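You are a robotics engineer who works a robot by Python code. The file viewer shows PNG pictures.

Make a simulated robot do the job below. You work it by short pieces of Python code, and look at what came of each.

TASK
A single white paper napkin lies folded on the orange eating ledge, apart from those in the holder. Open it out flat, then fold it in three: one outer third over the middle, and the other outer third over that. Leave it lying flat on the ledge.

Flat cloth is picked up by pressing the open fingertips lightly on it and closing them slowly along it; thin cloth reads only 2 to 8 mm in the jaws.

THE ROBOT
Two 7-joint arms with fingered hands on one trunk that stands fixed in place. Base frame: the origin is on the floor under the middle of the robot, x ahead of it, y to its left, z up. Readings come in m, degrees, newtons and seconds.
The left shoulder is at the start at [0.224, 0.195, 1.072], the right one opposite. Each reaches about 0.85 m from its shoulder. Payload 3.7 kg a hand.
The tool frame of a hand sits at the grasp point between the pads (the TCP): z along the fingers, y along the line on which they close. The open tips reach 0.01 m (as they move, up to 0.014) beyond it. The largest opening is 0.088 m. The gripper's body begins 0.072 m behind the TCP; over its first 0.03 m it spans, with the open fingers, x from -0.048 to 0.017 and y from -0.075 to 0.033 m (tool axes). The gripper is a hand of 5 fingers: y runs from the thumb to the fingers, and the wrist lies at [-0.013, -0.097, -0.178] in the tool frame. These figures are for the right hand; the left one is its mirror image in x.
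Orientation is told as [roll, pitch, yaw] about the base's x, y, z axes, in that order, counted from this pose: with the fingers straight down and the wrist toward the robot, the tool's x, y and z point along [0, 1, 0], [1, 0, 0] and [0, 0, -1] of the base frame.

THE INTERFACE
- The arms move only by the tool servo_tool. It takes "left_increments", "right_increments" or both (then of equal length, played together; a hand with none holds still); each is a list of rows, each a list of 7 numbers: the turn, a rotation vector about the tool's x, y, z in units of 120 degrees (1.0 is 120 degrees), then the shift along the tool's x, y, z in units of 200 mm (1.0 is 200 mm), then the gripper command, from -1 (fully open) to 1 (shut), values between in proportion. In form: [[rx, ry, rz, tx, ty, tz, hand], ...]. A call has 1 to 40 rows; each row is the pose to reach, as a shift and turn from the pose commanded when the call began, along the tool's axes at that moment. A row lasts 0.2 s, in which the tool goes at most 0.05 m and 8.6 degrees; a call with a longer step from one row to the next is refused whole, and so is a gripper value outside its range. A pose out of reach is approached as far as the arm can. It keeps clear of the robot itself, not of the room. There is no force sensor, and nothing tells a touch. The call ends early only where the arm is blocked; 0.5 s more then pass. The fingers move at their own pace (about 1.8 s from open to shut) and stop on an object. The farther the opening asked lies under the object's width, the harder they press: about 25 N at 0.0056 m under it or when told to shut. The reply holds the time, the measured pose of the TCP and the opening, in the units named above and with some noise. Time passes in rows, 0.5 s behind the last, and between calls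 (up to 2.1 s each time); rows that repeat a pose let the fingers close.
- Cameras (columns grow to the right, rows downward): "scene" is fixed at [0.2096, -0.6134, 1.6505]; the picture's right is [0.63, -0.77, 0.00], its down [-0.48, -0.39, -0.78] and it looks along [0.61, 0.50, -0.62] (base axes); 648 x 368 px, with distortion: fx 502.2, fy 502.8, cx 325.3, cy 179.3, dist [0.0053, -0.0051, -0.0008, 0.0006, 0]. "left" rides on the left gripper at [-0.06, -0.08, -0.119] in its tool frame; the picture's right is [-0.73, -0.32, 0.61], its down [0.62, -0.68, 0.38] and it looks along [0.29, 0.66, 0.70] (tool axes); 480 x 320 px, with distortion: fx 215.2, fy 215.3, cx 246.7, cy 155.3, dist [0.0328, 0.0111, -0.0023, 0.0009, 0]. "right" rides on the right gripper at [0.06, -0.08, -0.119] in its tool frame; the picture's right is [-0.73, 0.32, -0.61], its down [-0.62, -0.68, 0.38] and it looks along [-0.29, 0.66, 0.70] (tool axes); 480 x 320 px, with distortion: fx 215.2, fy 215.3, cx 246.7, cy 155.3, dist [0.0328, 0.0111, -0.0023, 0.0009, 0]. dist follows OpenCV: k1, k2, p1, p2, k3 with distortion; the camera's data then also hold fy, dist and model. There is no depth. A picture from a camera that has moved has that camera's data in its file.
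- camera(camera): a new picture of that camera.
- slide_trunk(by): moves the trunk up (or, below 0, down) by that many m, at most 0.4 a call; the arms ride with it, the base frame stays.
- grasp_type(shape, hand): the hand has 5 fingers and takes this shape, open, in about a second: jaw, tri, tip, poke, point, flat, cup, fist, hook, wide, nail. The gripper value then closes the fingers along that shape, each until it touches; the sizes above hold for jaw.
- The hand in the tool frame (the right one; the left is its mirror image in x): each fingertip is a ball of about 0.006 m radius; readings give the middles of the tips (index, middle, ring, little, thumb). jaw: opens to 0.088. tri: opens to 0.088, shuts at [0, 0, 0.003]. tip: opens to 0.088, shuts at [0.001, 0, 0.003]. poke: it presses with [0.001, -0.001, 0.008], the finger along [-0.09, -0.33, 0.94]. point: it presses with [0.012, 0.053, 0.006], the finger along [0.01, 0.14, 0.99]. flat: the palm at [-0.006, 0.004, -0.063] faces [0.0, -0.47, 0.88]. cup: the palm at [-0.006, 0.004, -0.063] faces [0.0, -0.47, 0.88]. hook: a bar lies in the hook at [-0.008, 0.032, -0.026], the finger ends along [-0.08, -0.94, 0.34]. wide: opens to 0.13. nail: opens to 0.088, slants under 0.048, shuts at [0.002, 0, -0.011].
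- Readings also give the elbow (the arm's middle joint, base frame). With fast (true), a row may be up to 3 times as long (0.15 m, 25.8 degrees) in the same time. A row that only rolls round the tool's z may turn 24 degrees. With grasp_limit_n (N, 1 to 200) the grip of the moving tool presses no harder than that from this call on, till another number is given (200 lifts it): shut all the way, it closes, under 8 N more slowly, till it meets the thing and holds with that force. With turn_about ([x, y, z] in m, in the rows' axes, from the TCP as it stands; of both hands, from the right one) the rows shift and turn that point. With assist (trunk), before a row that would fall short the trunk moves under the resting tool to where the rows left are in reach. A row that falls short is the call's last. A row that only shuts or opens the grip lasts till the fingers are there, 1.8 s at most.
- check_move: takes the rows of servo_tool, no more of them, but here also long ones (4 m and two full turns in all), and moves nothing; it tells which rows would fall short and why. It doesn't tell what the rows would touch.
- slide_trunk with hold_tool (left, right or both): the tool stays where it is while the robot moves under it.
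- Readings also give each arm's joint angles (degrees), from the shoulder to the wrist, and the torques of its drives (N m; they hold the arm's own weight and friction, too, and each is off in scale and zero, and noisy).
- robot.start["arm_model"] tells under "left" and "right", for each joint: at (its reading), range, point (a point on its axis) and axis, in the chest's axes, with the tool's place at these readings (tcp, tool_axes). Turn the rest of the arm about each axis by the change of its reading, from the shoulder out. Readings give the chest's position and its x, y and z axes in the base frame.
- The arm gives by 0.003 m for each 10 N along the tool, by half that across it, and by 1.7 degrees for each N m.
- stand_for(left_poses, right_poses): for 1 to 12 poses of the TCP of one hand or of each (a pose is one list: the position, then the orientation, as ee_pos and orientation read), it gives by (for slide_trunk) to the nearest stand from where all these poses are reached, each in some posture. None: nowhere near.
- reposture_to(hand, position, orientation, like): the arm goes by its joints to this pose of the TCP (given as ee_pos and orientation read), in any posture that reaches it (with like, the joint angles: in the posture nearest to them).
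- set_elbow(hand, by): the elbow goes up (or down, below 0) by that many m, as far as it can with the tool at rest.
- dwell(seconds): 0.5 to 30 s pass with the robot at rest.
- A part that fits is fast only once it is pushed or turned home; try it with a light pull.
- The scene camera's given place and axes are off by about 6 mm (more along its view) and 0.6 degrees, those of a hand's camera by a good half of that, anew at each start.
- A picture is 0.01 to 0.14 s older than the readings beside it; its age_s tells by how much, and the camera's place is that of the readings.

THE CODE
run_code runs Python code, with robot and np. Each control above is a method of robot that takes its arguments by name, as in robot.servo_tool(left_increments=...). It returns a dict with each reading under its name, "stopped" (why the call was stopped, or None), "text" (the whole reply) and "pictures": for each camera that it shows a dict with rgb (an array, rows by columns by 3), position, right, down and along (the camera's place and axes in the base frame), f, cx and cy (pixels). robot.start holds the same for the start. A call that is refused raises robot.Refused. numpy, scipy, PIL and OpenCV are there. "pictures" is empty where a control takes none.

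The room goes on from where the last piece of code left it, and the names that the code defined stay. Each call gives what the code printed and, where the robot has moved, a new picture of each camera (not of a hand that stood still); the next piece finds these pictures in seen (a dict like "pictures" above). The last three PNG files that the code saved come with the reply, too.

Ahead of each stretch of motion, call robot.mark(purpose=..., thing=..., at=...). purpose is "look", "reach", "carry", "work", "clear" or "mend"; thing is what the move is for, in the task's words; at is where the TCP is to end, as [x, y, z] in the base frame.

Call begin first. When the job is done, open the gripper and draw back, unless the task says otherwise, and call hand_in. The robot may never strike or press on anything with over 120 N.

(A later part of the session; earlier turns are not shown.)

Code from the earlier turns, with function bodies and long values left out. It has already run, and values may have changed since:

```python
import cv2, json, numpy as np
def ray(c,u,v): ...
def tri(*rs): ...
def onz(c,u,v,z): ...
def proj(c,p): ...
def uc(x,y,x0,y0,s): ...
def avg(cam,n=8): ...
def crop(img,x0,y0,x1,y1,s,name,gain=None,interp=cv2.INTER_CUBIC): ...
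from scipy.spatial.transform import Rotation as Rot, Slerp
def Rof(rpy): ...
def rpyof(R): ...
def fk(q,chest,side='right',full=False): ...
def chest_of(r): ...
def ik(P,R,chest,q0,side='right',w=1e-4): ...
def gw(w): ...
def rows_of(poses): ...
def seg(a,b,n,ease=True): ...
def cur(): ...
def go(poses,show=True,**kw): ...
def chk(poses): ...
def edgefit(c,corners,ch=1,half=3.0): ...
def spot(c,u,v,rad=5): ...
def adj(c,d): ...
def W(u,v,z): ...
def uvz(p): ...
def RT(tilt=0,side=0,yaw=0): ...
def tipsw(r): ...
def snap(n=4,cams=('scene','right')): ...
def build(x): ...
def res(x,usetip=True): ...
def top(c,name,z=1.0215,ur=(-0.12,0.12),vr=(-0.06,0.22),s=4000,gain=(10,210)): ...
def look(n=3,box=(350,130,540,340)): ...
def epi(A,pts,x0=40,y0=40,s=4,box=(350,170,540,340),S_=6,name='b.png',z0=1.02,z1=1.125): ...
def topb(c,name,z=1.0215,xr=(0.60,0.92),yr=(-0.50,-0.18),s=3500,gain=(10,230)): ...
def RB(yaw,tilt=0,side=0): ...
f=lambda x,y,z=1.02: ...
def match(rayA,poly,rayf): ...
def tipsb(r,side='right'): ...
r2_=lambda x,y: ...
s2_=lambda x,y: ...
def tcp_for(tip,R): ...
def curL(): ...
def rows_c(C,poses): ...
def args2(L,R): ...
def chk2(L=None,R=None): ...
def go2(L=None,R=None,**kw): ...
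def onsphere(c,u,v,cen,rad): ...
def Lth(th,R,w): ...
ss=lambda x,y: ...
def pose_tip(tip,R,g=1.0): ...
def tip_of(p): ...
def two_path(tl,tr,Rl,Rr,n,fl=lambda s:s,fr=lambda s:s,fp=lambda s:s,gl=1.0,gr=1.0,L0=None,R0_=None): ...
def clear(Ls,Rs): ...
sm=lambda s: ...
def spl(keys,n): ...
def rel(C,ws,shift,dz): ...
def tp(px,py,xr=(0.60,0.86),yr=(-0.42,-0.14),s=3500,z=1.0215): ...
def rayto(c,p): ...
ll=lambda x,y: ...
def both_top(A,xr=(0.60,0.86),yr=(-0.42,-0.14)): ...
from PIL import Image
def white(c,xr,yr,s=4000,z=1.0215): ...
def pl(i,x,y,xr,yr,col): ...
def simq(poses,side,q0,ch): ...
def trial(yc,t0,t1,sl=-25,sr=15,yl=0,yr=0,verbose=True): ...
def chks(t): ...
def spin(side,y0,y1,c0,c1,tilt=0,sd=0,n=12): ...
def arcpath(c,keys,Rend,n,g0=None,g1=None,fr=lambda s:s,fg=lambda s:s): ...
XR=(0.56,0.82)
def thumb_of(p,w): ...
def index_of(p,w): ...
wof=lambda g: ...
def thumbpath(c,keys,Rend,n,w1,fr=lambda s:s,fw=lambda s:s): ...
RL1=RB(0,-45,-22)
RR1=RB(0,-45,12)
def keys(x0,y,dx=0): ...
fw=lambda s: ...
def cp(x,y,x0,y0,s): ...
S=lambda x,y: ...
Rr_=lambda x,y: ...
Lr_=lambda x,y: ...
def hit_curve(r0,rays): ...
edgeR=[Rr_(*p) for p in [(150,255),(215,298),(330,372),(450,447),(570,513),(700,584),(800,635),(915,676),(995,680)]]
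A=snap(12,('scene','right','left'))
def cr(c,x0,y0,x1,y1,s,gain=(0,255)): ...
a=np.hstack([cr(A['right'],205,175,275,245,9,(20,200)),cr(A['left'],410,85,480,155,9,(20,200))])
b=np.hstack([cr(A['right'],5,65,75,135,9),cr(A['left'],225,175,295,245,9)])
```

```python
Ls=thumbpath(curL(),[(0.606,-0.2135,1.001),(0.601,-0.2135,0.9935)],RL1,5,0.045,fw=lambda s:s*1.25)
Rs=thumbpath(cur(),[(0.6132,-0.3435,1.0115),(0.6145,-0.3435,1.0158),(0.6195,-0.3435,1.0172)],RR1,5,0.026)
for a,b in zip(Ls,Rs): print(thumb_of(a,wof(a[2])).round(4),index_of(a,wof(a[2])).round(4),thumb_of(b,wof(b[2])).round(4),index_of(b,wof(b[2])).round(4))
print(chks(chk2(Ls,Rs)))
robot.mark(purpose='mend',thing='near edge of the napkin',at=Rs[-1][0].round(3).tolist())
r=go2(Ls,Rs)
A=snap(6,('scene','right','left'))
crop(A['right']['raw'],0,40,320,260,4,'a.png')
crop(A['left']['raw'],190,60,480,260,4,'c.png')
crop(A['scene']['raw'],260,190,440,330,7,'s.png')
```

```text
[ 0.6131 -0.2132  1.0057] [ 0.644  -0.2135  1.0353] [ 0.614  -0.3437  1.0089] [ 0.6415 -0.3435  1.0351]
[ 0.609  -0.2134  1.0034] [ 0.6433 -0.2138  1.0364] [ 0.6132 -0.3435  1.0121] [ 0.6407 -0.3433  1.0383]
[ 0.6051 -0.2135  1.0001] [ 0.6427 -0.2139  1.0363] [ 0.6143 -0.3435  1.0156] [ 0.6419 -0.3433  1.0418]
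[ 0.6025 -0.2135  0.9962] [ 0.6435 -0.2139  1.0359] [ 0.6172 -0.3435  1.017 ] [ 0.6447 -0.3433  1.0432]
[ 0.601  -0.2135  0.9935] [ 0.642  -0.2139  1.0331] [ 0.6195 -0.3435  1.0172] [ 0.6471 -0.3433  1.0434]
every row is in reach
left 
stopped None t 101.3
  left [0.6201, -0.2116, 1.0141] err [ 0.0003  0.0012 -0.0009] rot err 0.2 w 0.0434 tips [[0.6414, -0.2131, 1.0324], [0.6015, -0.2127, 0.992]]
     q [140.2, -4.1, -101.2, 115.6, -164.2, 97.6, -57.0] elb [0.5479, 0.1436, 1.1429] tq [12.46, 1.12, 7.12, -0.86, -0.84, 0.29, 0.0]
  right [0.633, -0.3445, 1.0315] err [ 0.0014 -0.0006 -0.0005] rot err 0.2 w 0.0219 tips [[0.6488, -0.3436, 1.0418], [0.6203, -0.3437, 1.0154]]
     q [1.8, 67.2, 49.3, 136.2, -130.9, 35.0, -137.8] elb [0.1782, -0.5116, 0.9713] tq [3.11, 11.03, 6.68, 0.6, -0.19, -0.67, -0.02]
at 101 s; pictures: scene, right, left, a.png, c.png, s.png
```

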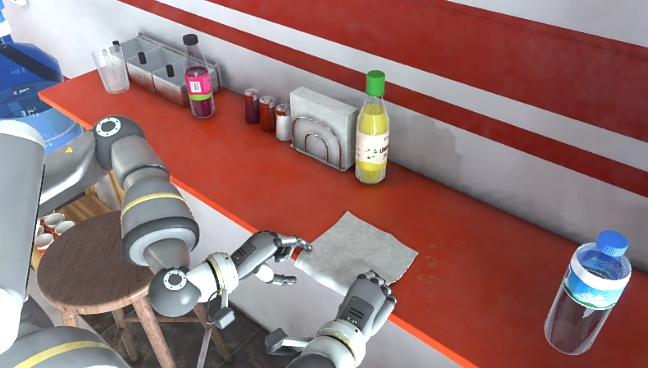

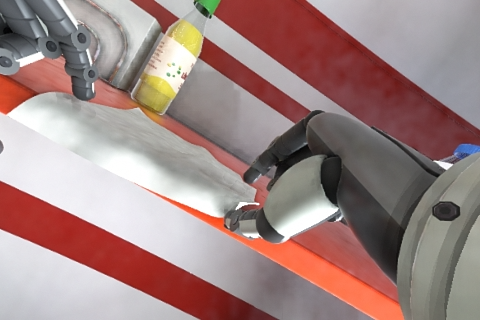

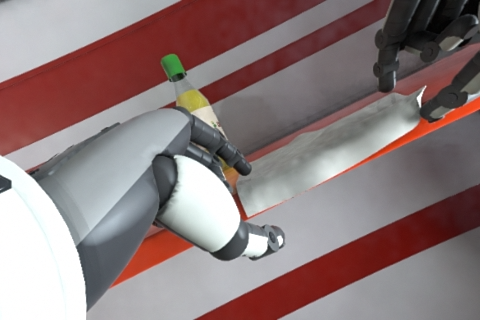

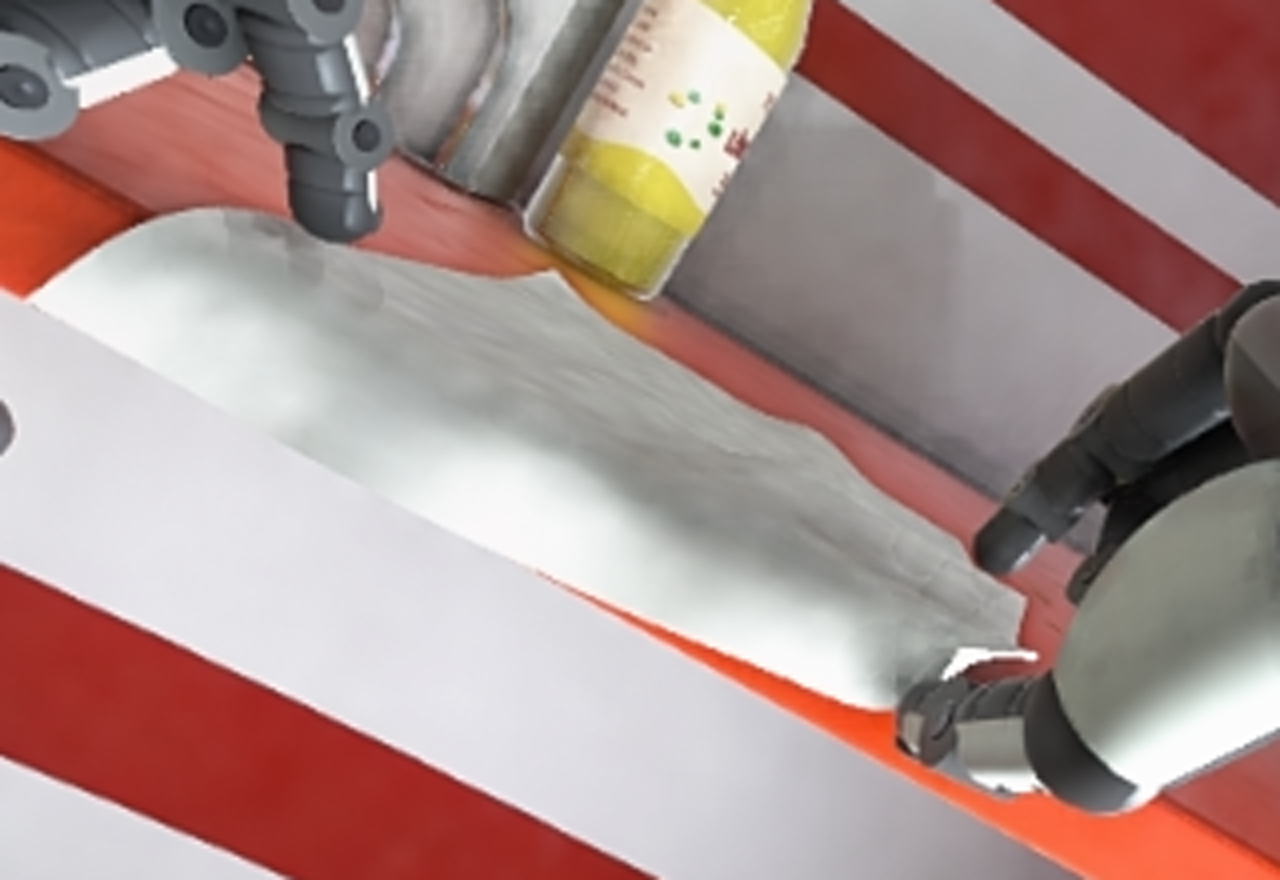

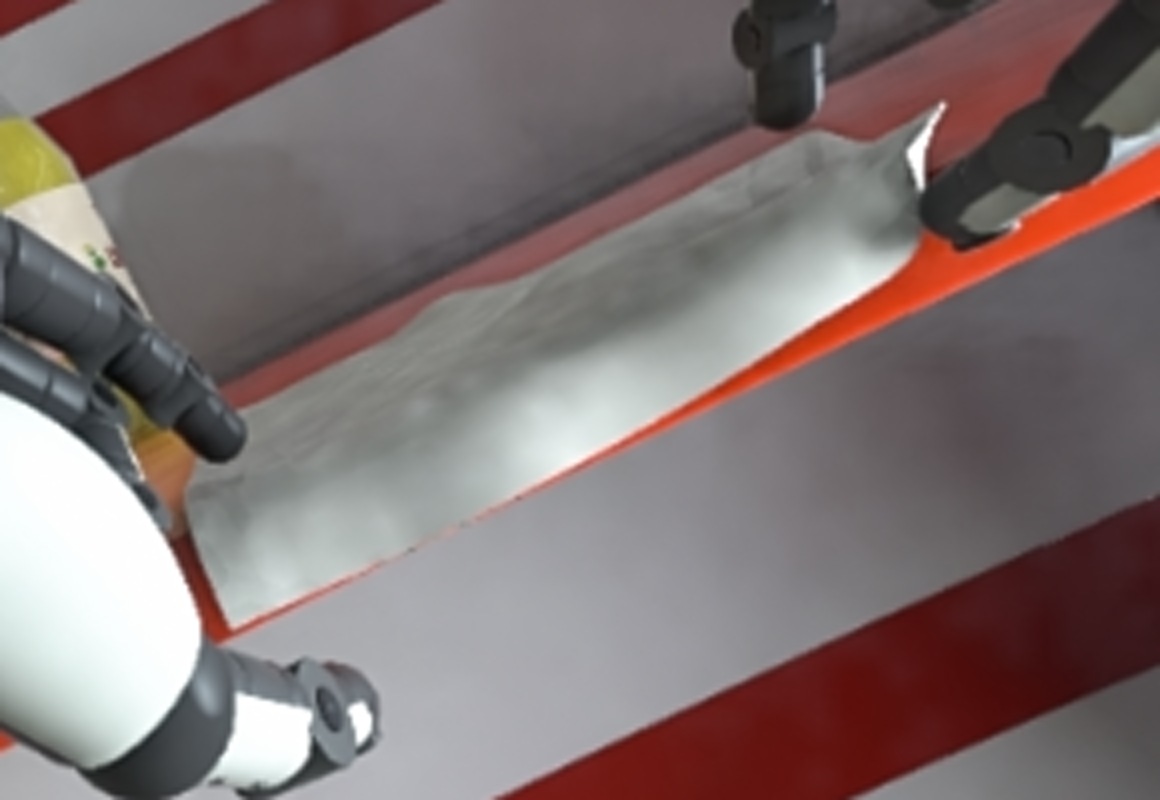

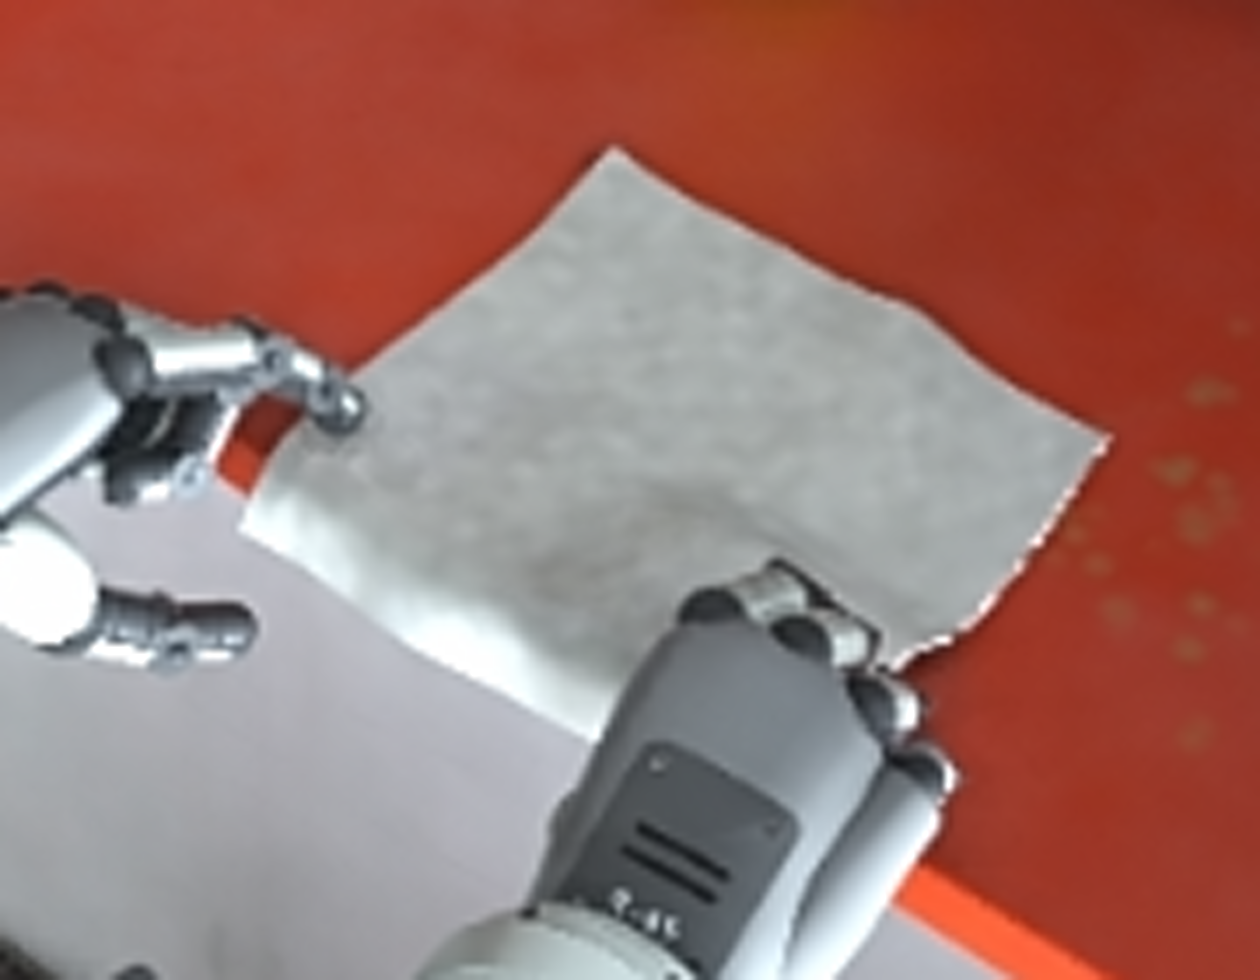

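```python
A=snap(12,('scene','right','left'))
print('NL',tri(Rr_(30,298),Lr_(229,627)),tri(Rr_(30,298),Lr_(229,627),S(240,527)))
print('NR',tri(Rr_(1037,655),Lr_(945,103)))
print('NR b',tri(Rr_(958,648),Lr_(908,152)))
print('edge at thumb',tri(Rr_(942,680),Lr_(922,192)))
print('edge kink',tri(Rr_(880,710),Lr_(905,268)))
print('right side crease',tri(Rr_(1025,597),Lr_(815,130)))
edgeR=[Rr_(*p) for p in [(30,298),(230,410),(450,530),(570,588),(700,640),(800,685),(880,710)]]
for p in [(300,563),(360,607),(440,660),(520,700),(590,738)]:
    print(p,hit_curve(S(*p),edgeR))
a=np.hstack([cr(A['right'],205,175,275,245,9,(20,220)),cr(A['left'],385,65,455,135,9,(20,220))])
Image.fromarray(a).save('a.png')
print(chk2([curL()],[cur()]))
```

```text
NL (array([ 0.6122, -0.2052,  1.0064]), [0.0011, 0.0011]) (array([ 0.6151, -0.2038,  1.0057]), [0.0009, 0.0019, 0.001])
NR (array([ 0.6252, -0.3543,  1.031 ]), [0.0013, 0.0013])
NR b (array([ 0.6173, -0.3397,  1.0272]), [0.001, 0.001])
edge at thumb (array([ 0.6198, -0.341 ,  1.02  ]), [0.0014, 0.0014])
edge kink (array([ 0.6219, -0.3352,  1.0092]), [0.0016, 0.0016])
right side crease (array([ 0.6551, -0.3547,  1.0336]), [0.0014, 0.0014])
(300, 563) (array([ 0.6173, -0.2207,  1.0048]), [0.0001, 0.0001])
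(360, 607) (array([ 0.6161, -0.2404,  1.0049]), [0.0003, 0.0003])
(440, 660) (array([ 0.6158, -0.2653,  1.005 ]), [0.0, 0.0])
(520, 700) (array([ 0.618 , -0.2873,  1.0058]), [0.0001, 0.0001])
(590, 738) (array([ 0.6183, -0.3072,  1.008 ]), [0.0, 0.0])
every row is in reach
left fingertips at the last pose, as now bent (base frame): [[0.641, -0.214, 1.033], [0.593, -0.192, 1.036], [0.59, -0.176, 1.036], [0.588, -0.165, 1.036], [0.601, -0.214, 0.992]]
right fingertips at the last pose, as now bent (base frame): [[0.649, -0.343, 1.042], [0.603, -0.36, 1.055], [0.599, -0.375, 1.057], [0.596, -0.385, 1.058], [0.62, -0.344, 1.015]]
at 101 s; pictures: scene, a.png
```

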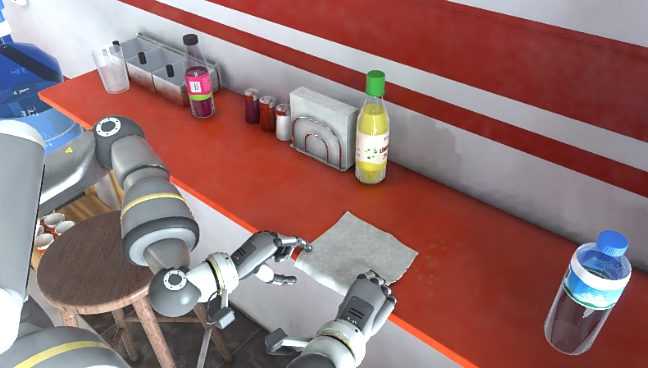

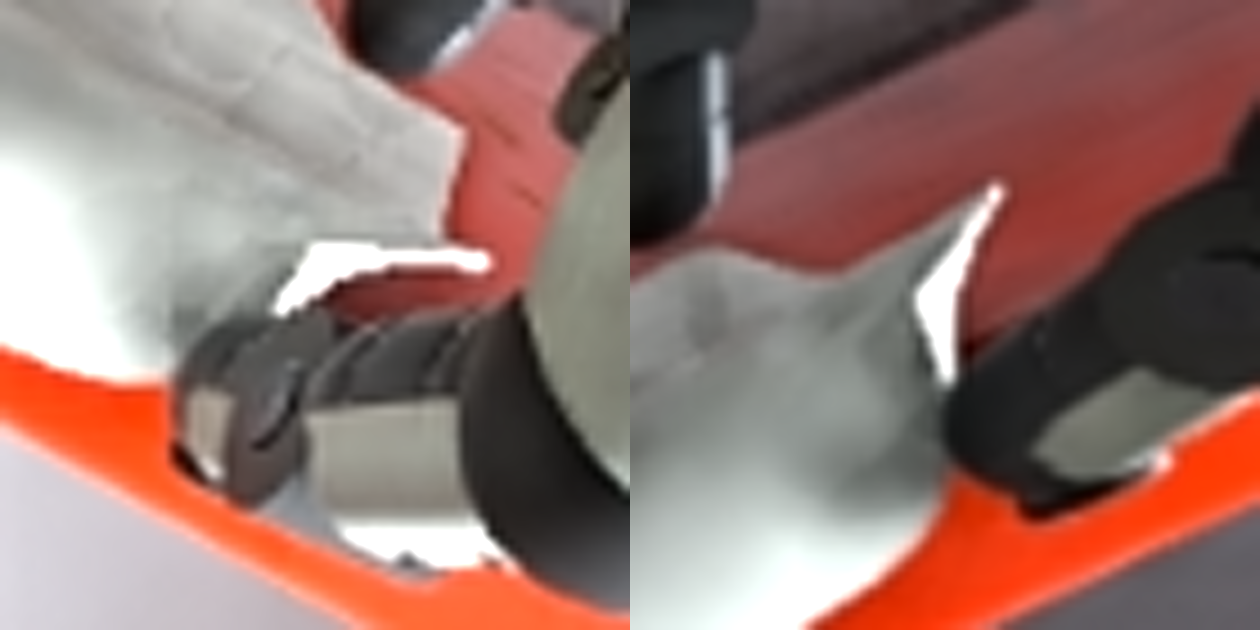

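```python
def Lix(ix,R,w): return (np.array(ix)-R@np.array([0,(w/2+0.006),0.003]),R,gw(w))
def indexpath(c,keys,Rend,n,w1,fr=lambda s:s,fw=lambda s:s):
    w0=wof(c[2]);pts=spl([index_of(c,w0)]+[np.array(k) for k in keys],n)
    sl=Slerp([0,1],Rot.from_matrix([c[1],Rend]));out=[]
    for i,p in enumerate(pts):
        s=(i+1)/n;w=w0+(w1-w0)*float(np.clip(fw(s),0,1))
        out.append(Lix(p,sl(float(np.clip(fr(s),0,1))).as_matrix(),w))
    return out
Ls=indexpath(curL(),[(0.638,-0.2139,1.0318),(0.6365,-0.2139,1.0283)],RL1,6,0.045)
Rs=indexpath(cur(),[(0.640,-0.343,1.0385),(0.6355,-0.343,1.033),(0.6345,-0.343,1.0288)],RR1,6,0.045,fw=lambda s:s*2)
for a,b in zip(Ls,Rs): print(thumb_of(a,wof(a[2])).round(4),index_of(a,wof(a[2])).round(4),thumb_of(b,wof(b[2])).round(4),index_of(b,wof(b[2])).round(4))
print(chks(chk2(Ls,Rs)))
robot.mark(purpose='mend',thing='near edge of the napkin',at=Rs[-1][0].round(3).tolist())
r=go2(Ls,Rs)
def look3(n=6):
    global A
    A=snap(n,('scene','right','left'))
    crop(A['right']['raw'],0,40,320,260,4,'a.png')
    crop(A['left']['raw'],190,60,480,260,4,'c.png')
    crop(A['scene']['raw'],260,190,440,330,7,'s.png')
look3()
```

```text
[ 0.6    -0.2135  0.9933] [ 0.6409 -0.2139  1.033 ] [ 0.6131 -0.3434  1.0115] [ 0.6451 -0.3432  1.0421]
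[ 0.5986 -0.2135  0.993 ] [ 0.6395 -0.2139  1.0326] [ 0.6057 -0.3433  1.0051] [ 0.6422 -0.3431  1.0402]
[ 0.5972 -0.2135  0.9923] [ 0.6381 -0.2139  1.0319] [ 0.5979 -0.3432  0.9979] [ 0.6389 -0.343   1.0375]
[ 0.5963 -0.2135  0.991 ] [ 0.6372 -0.2139  1.0306] [ 0.5952 -0.3432  0.9947] [ 0.6362 -0.343   1.0343]
[ 0.5958 -0.2135  0.9896] [ 0.6368 -0.2139  1.0293] [ 0.5939 -0.3432  0.9915] [ 0.6349 -0.343   1.0311]
[ 0.5955 -0.2135  0.9887] [ 0.6365 -0.2139  1.0283] [ 0.5935 -0.3432  0.9892] [ 0.6345 -0.343   1.0288]
every row is in reach
left 
stopped None t 103.0
  left [0.6141, -0.2128, 1.0095] err [-0.0003 -0.     -0.0006] rot err 0.3 w 0.0435 tips [[0.6355, -0.2144, 1.0277], [0.5955, -0.2138, 0.9874]]
     q [140.7, -4.9, -102.0, 116.3, -163.9, 98.6, -55.6] elb [0.5443, 0.1371, 1.1498] tq [12.68, 2.19, 7.62, -1.01, -0.71, 0.38, 0.02]
  right [0.6139, -0.3447, 1.0108] err [ 0.0016 -0.0011  0.0001] rot err 0.1 w 0.0457 tips [[0.6358, -0.3438, 1.0281], [0.5949, -0.3443, 0.9881]]
     q [-1.3, 61.6, 50.3, 139.0, -130.9, 33.9, -141.5] elb [0.1548, -0.4965, 0.951] tq [1.64, 10.08, 6.34, 1.28, -0.04, -0.59, -0.05]
at 103 s; pictures: scene, right, left, a.png, c.png, s.png
```

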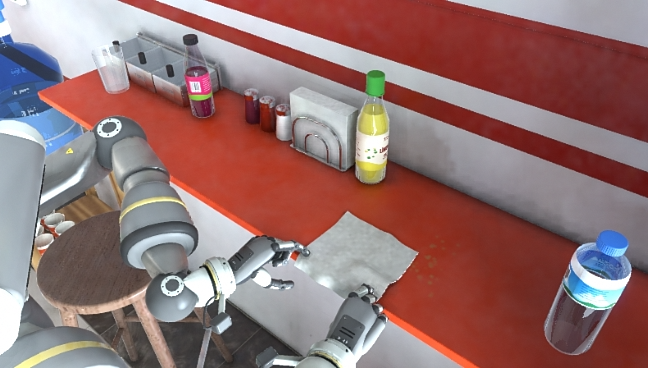

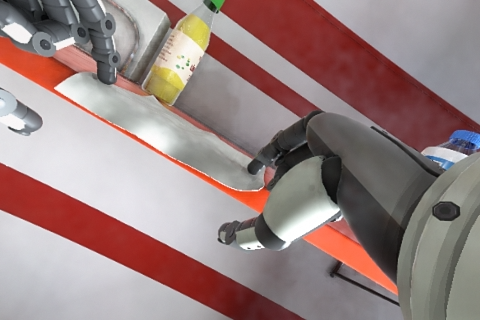

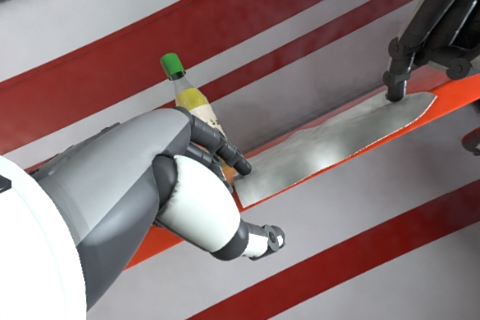

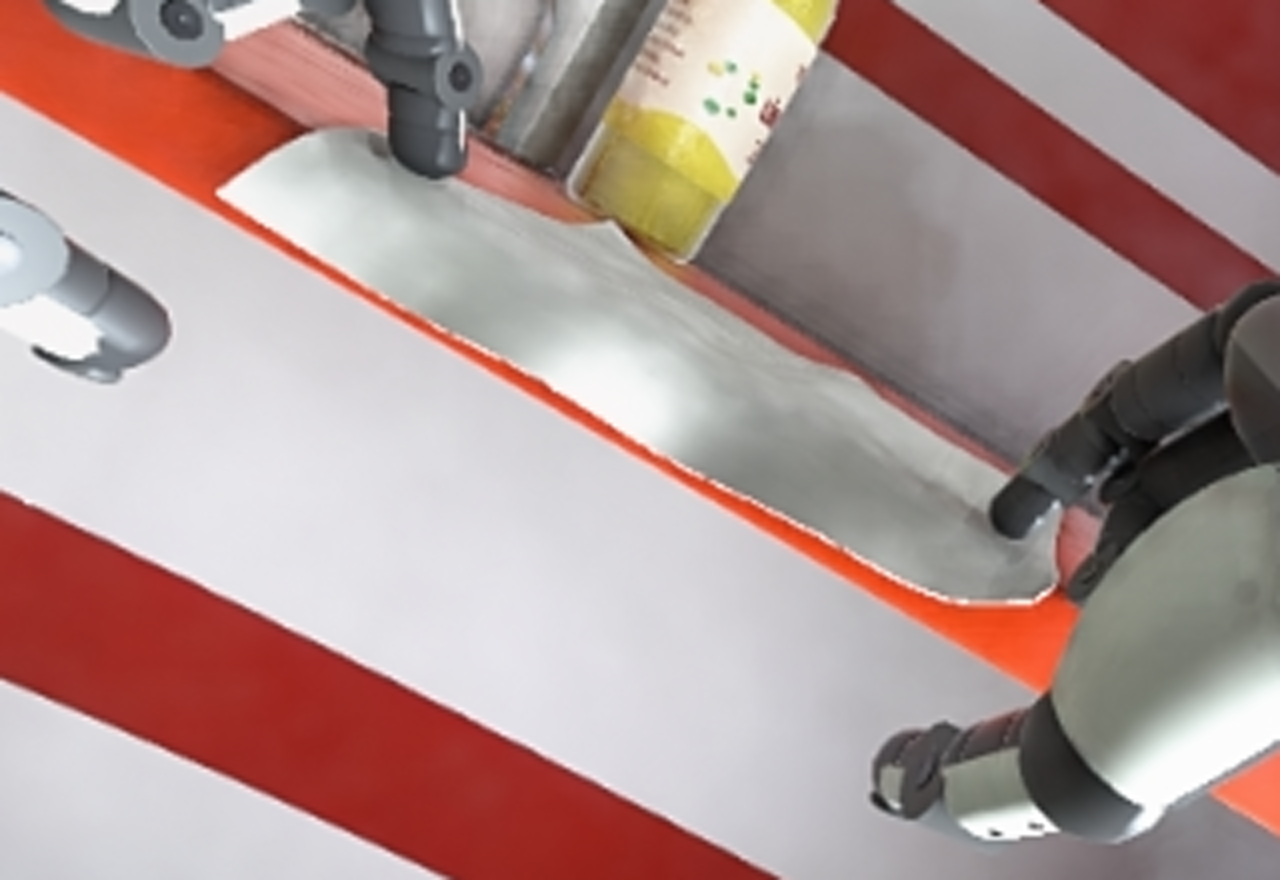

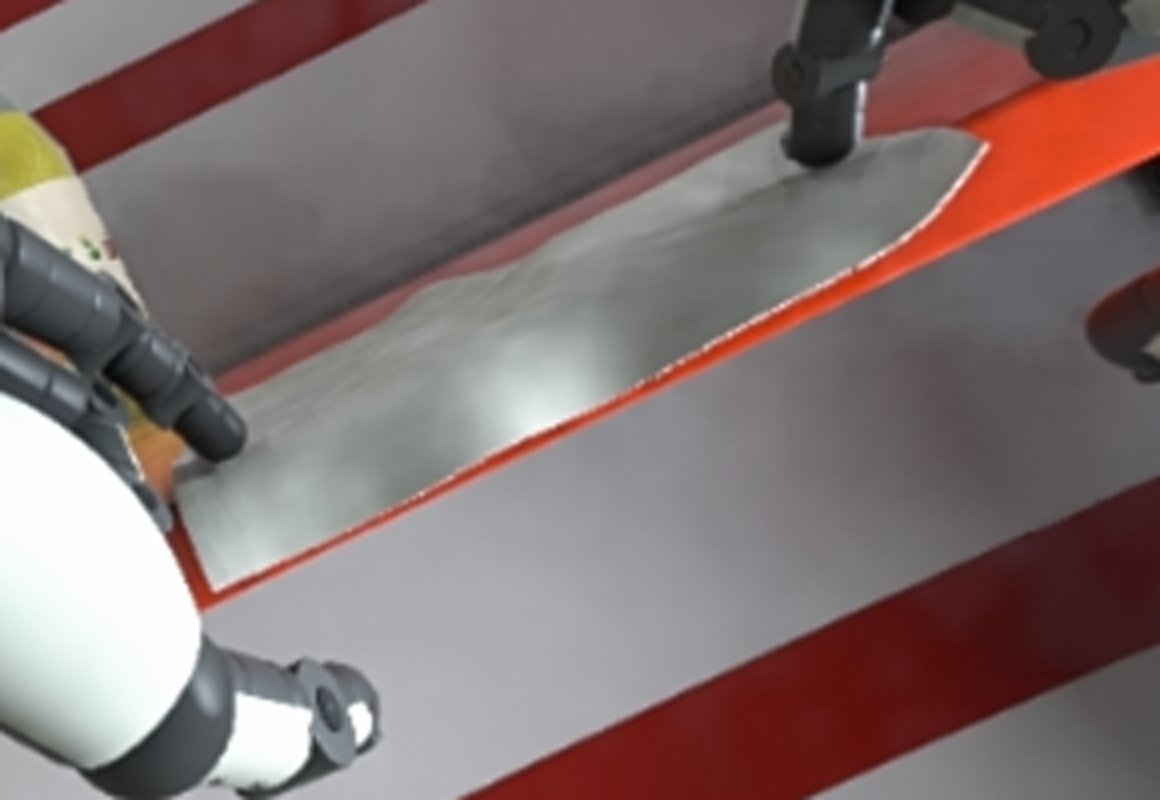

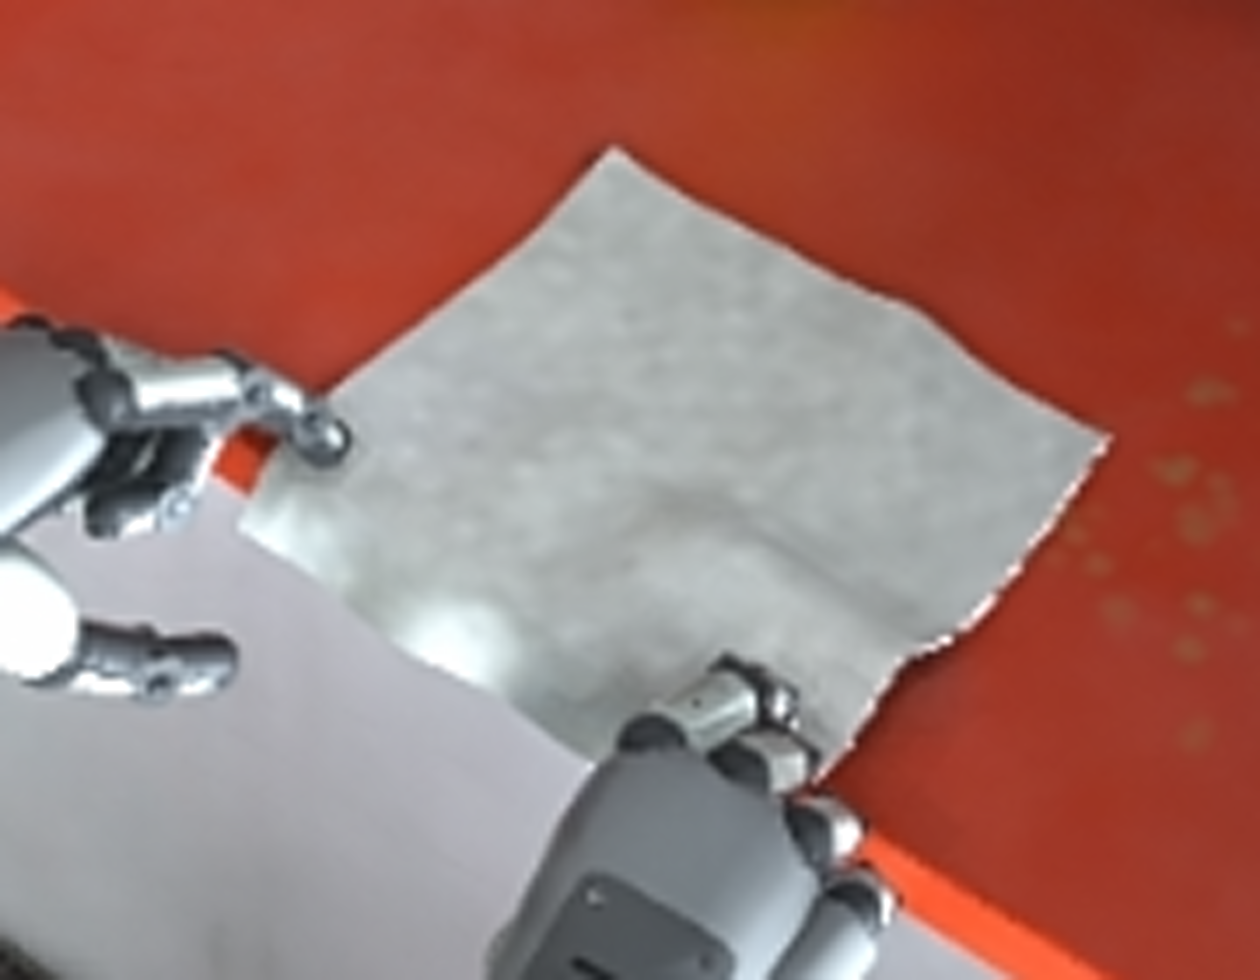

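```python
look3(8)
print('NL',tri(Rr_(217,193),Lr_(215,592)),tri(Rr_(217,193),Lr_(215,592),S(238,527)))
print('NR',tri(Rr_(1033,603),Lr_(989,145)))
print('NR kink',tri(Rr_(955,602),Lr_(905,243)))
edgeR=[Rr_(*p) for p in [(217,193),(385,298),(520,368),(680,468),(830,545),(955,602)]]
for p in [(300,567),(360,610),(440,668),(520,708),(590,762)]:
    print(p,hit_curve(S(*p),edgeR))
sideR=[Rr_(*p) for p in [(217,193),(260,162),(305,133),(345,127),(380,133)]]
for p in [(250,497),(265,465),(272,445)]:
    print('side',p,hit_curve(S(*p),sideR))
print(chk2([curL()],[cur()]))
```

```text
NL (array([ 0.6118, -0.2044,  1.0063]), [0.002, 0.002]) (array([ 0.615 , -0.2031,  1.0057]), [0.0019, 0.0025, 0.0007])
NR (array([ 0.6075, -0.3491,  1.0185]), [0.0016, 0.0016])
NR kink (array([ 0.6172, -0.3389,  1.0083]), [0.0026, 0.0026])
(300, 567) (array([ 0.6151, -0.2229,  1.0068]), [0.0001, 0.0001])
(360, 610) (array([ 0.6137, -0.2429,  1.0075]), [0.0001, 0.0001])
(440, 668) (array([ 0.6121, -0.2682,  1.008 ]), [0.0002, 0.0002])
(520, 708) (array([ 0.6155, -0.2892,  1.007 ]), [0.0001, 0.0001])
(590, 762) (array([ 0.6124, -0.3116,  1.0091]), [0.0002, 0.0002])
side (250, 497) (array([ 0.6161, -0.2066,  1.0189]), [0.0, 0.0])
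side (265, 465) (array([ 0.6229, -0.2055,  1.0234]), [0.0, 0.0])
side (272, 445) (array([ 0.629 , -0.2022,  1.023 ]), [0.0, 0.0])
every row is in reach
left fingertips at the last pose, as now bent (base frame): [[0.635, -0.214, 1.028], [0.588, -0.192, 1.031], [0.584, -0.176, 1.031], [0.583, -0.165, 1.031], [0.595, -0.214, 0.987]]
right fingertips at the last pose, as now bent (base frame): [[0.635, -0.343, 1.028], [0.584, -0.359, 1.035], [0.579, -0.374, 1.035], [0.577, -0.385, 1.037], [0.594, -0.343, 0.987]]
at 103 s; pictures: scene, a.png, c.png, s.png
```

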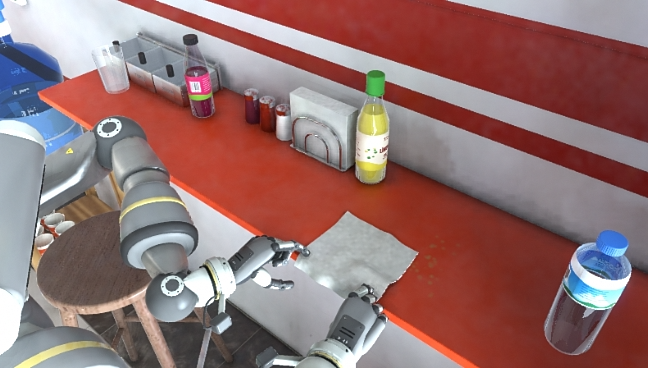

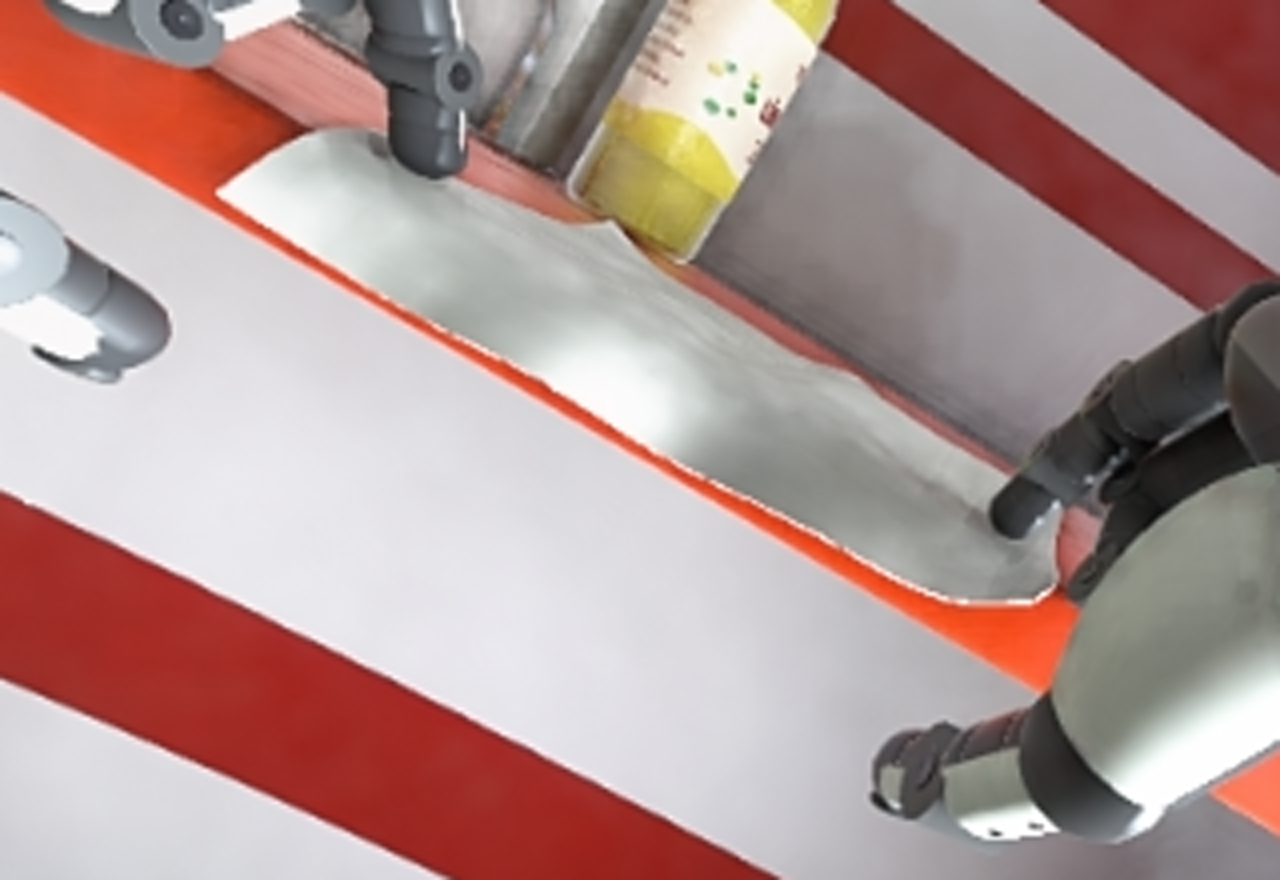

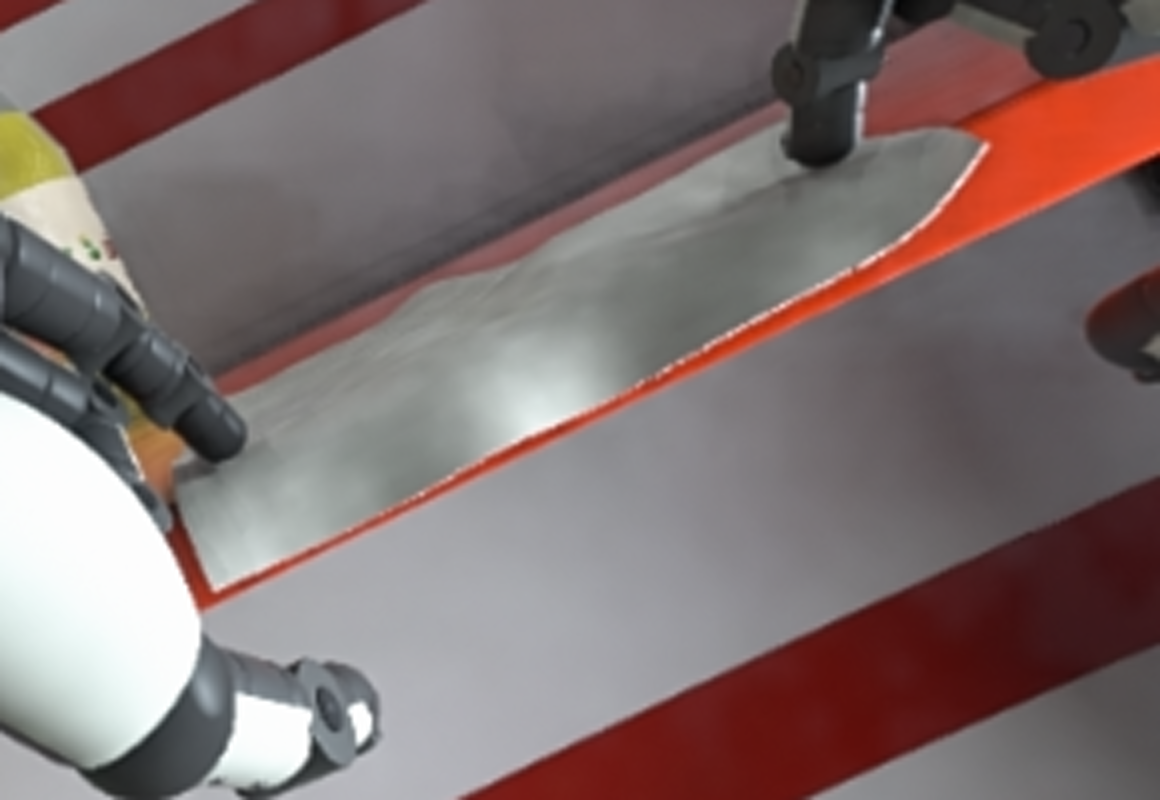

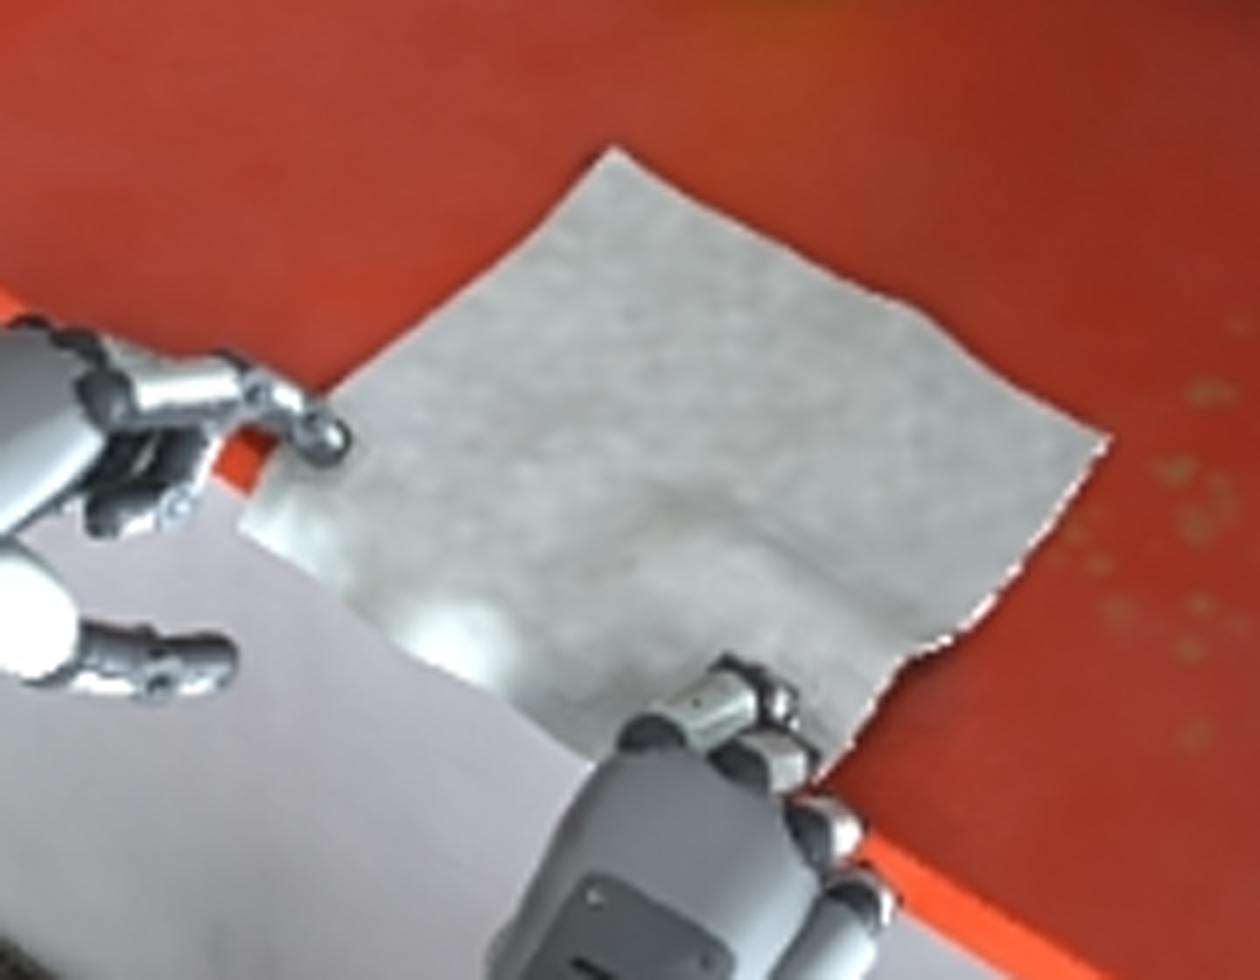

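```python
def scoop(c,y,dx,R):
    P=[(0.603,0.9925),(0.612,0.9950),(0.619,0.9958),(0.6222,0.9975),(0.6218,1.002),(0.6195,1.007),(0.6168,1.012),(0.615,1.0165)]
    W=[0.045,0.045,0.045,0.045,0.045,0.039,0.032,0.026]
    y0=thumb_of(c,wof(c[2]))[1]
    return [Lth((x+dx,y0+(y-y0)*min(1,(i+1)/3),z),R,w) for i,((x,z),w) in enumerate(zip(P,W))]
Ls=scoop(curL(),-0.215,0.0,RL1);Rs=scoop(cur(),-0.3395,-0.0012,RR1)
# fingers close only after the thumbs have lifted the edge
Ls=Ls[:5]+[Lth(thumb_of(p,wof(p[2])),p[1],0.045) for p in Ls[5:]]
Rs=Rs[:5]+[Lth(thumb_of(p,wof(p[2])),p[1],0.045) for p in Rs[5:]]
print(chks(chk2(Ls,Rs)),min(clear(Ls,Rs)))
robot.mark(purpose='reach',thing='near edge of the napkin',at=Rs[-1][0].round(3).tolist())
r=go2(Ls,Rs)
look3()
```

```text
every row is in reach
left  0.081
stopped None t 105.1
  left [0.6327, -0.2142, 1.0377] err [-0.0011  0.0001 -0.0003] rot err 0.3 w 0.0435 tips [[0.6541, -0.2157, 1.0558], [0.614, -0.2152, 1.0157]]
     q [141.7, -2.9, -98.9, 113.4, -162.3, 94.6, -59.4] elb [0.5409, 0.1492, 1.1563] tq [13.07, 1.09, 7.68, -1.5, -0.78, 0.24, 0.02]
  right [0.6321, -0.341, 1.0362] err [-0.0005 -0.0011 -0.0018] rot err 0.2 w 0.0457 tips [[0.654, -0.3401, 1.0535], [0.6131, -0.3406, 1.0135]]
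     q [3.6, 67.8, 48.2, 136.4, -131.2, 36.2, -136.9] elb [0.1836, -0.5107, 0.972] tq [4.08, 11.27, 6.18, 0.89, -0.27, -0.56, 0.01]
at 105 s; pictures: scene, right, left, a.png, c.png, s.png
```

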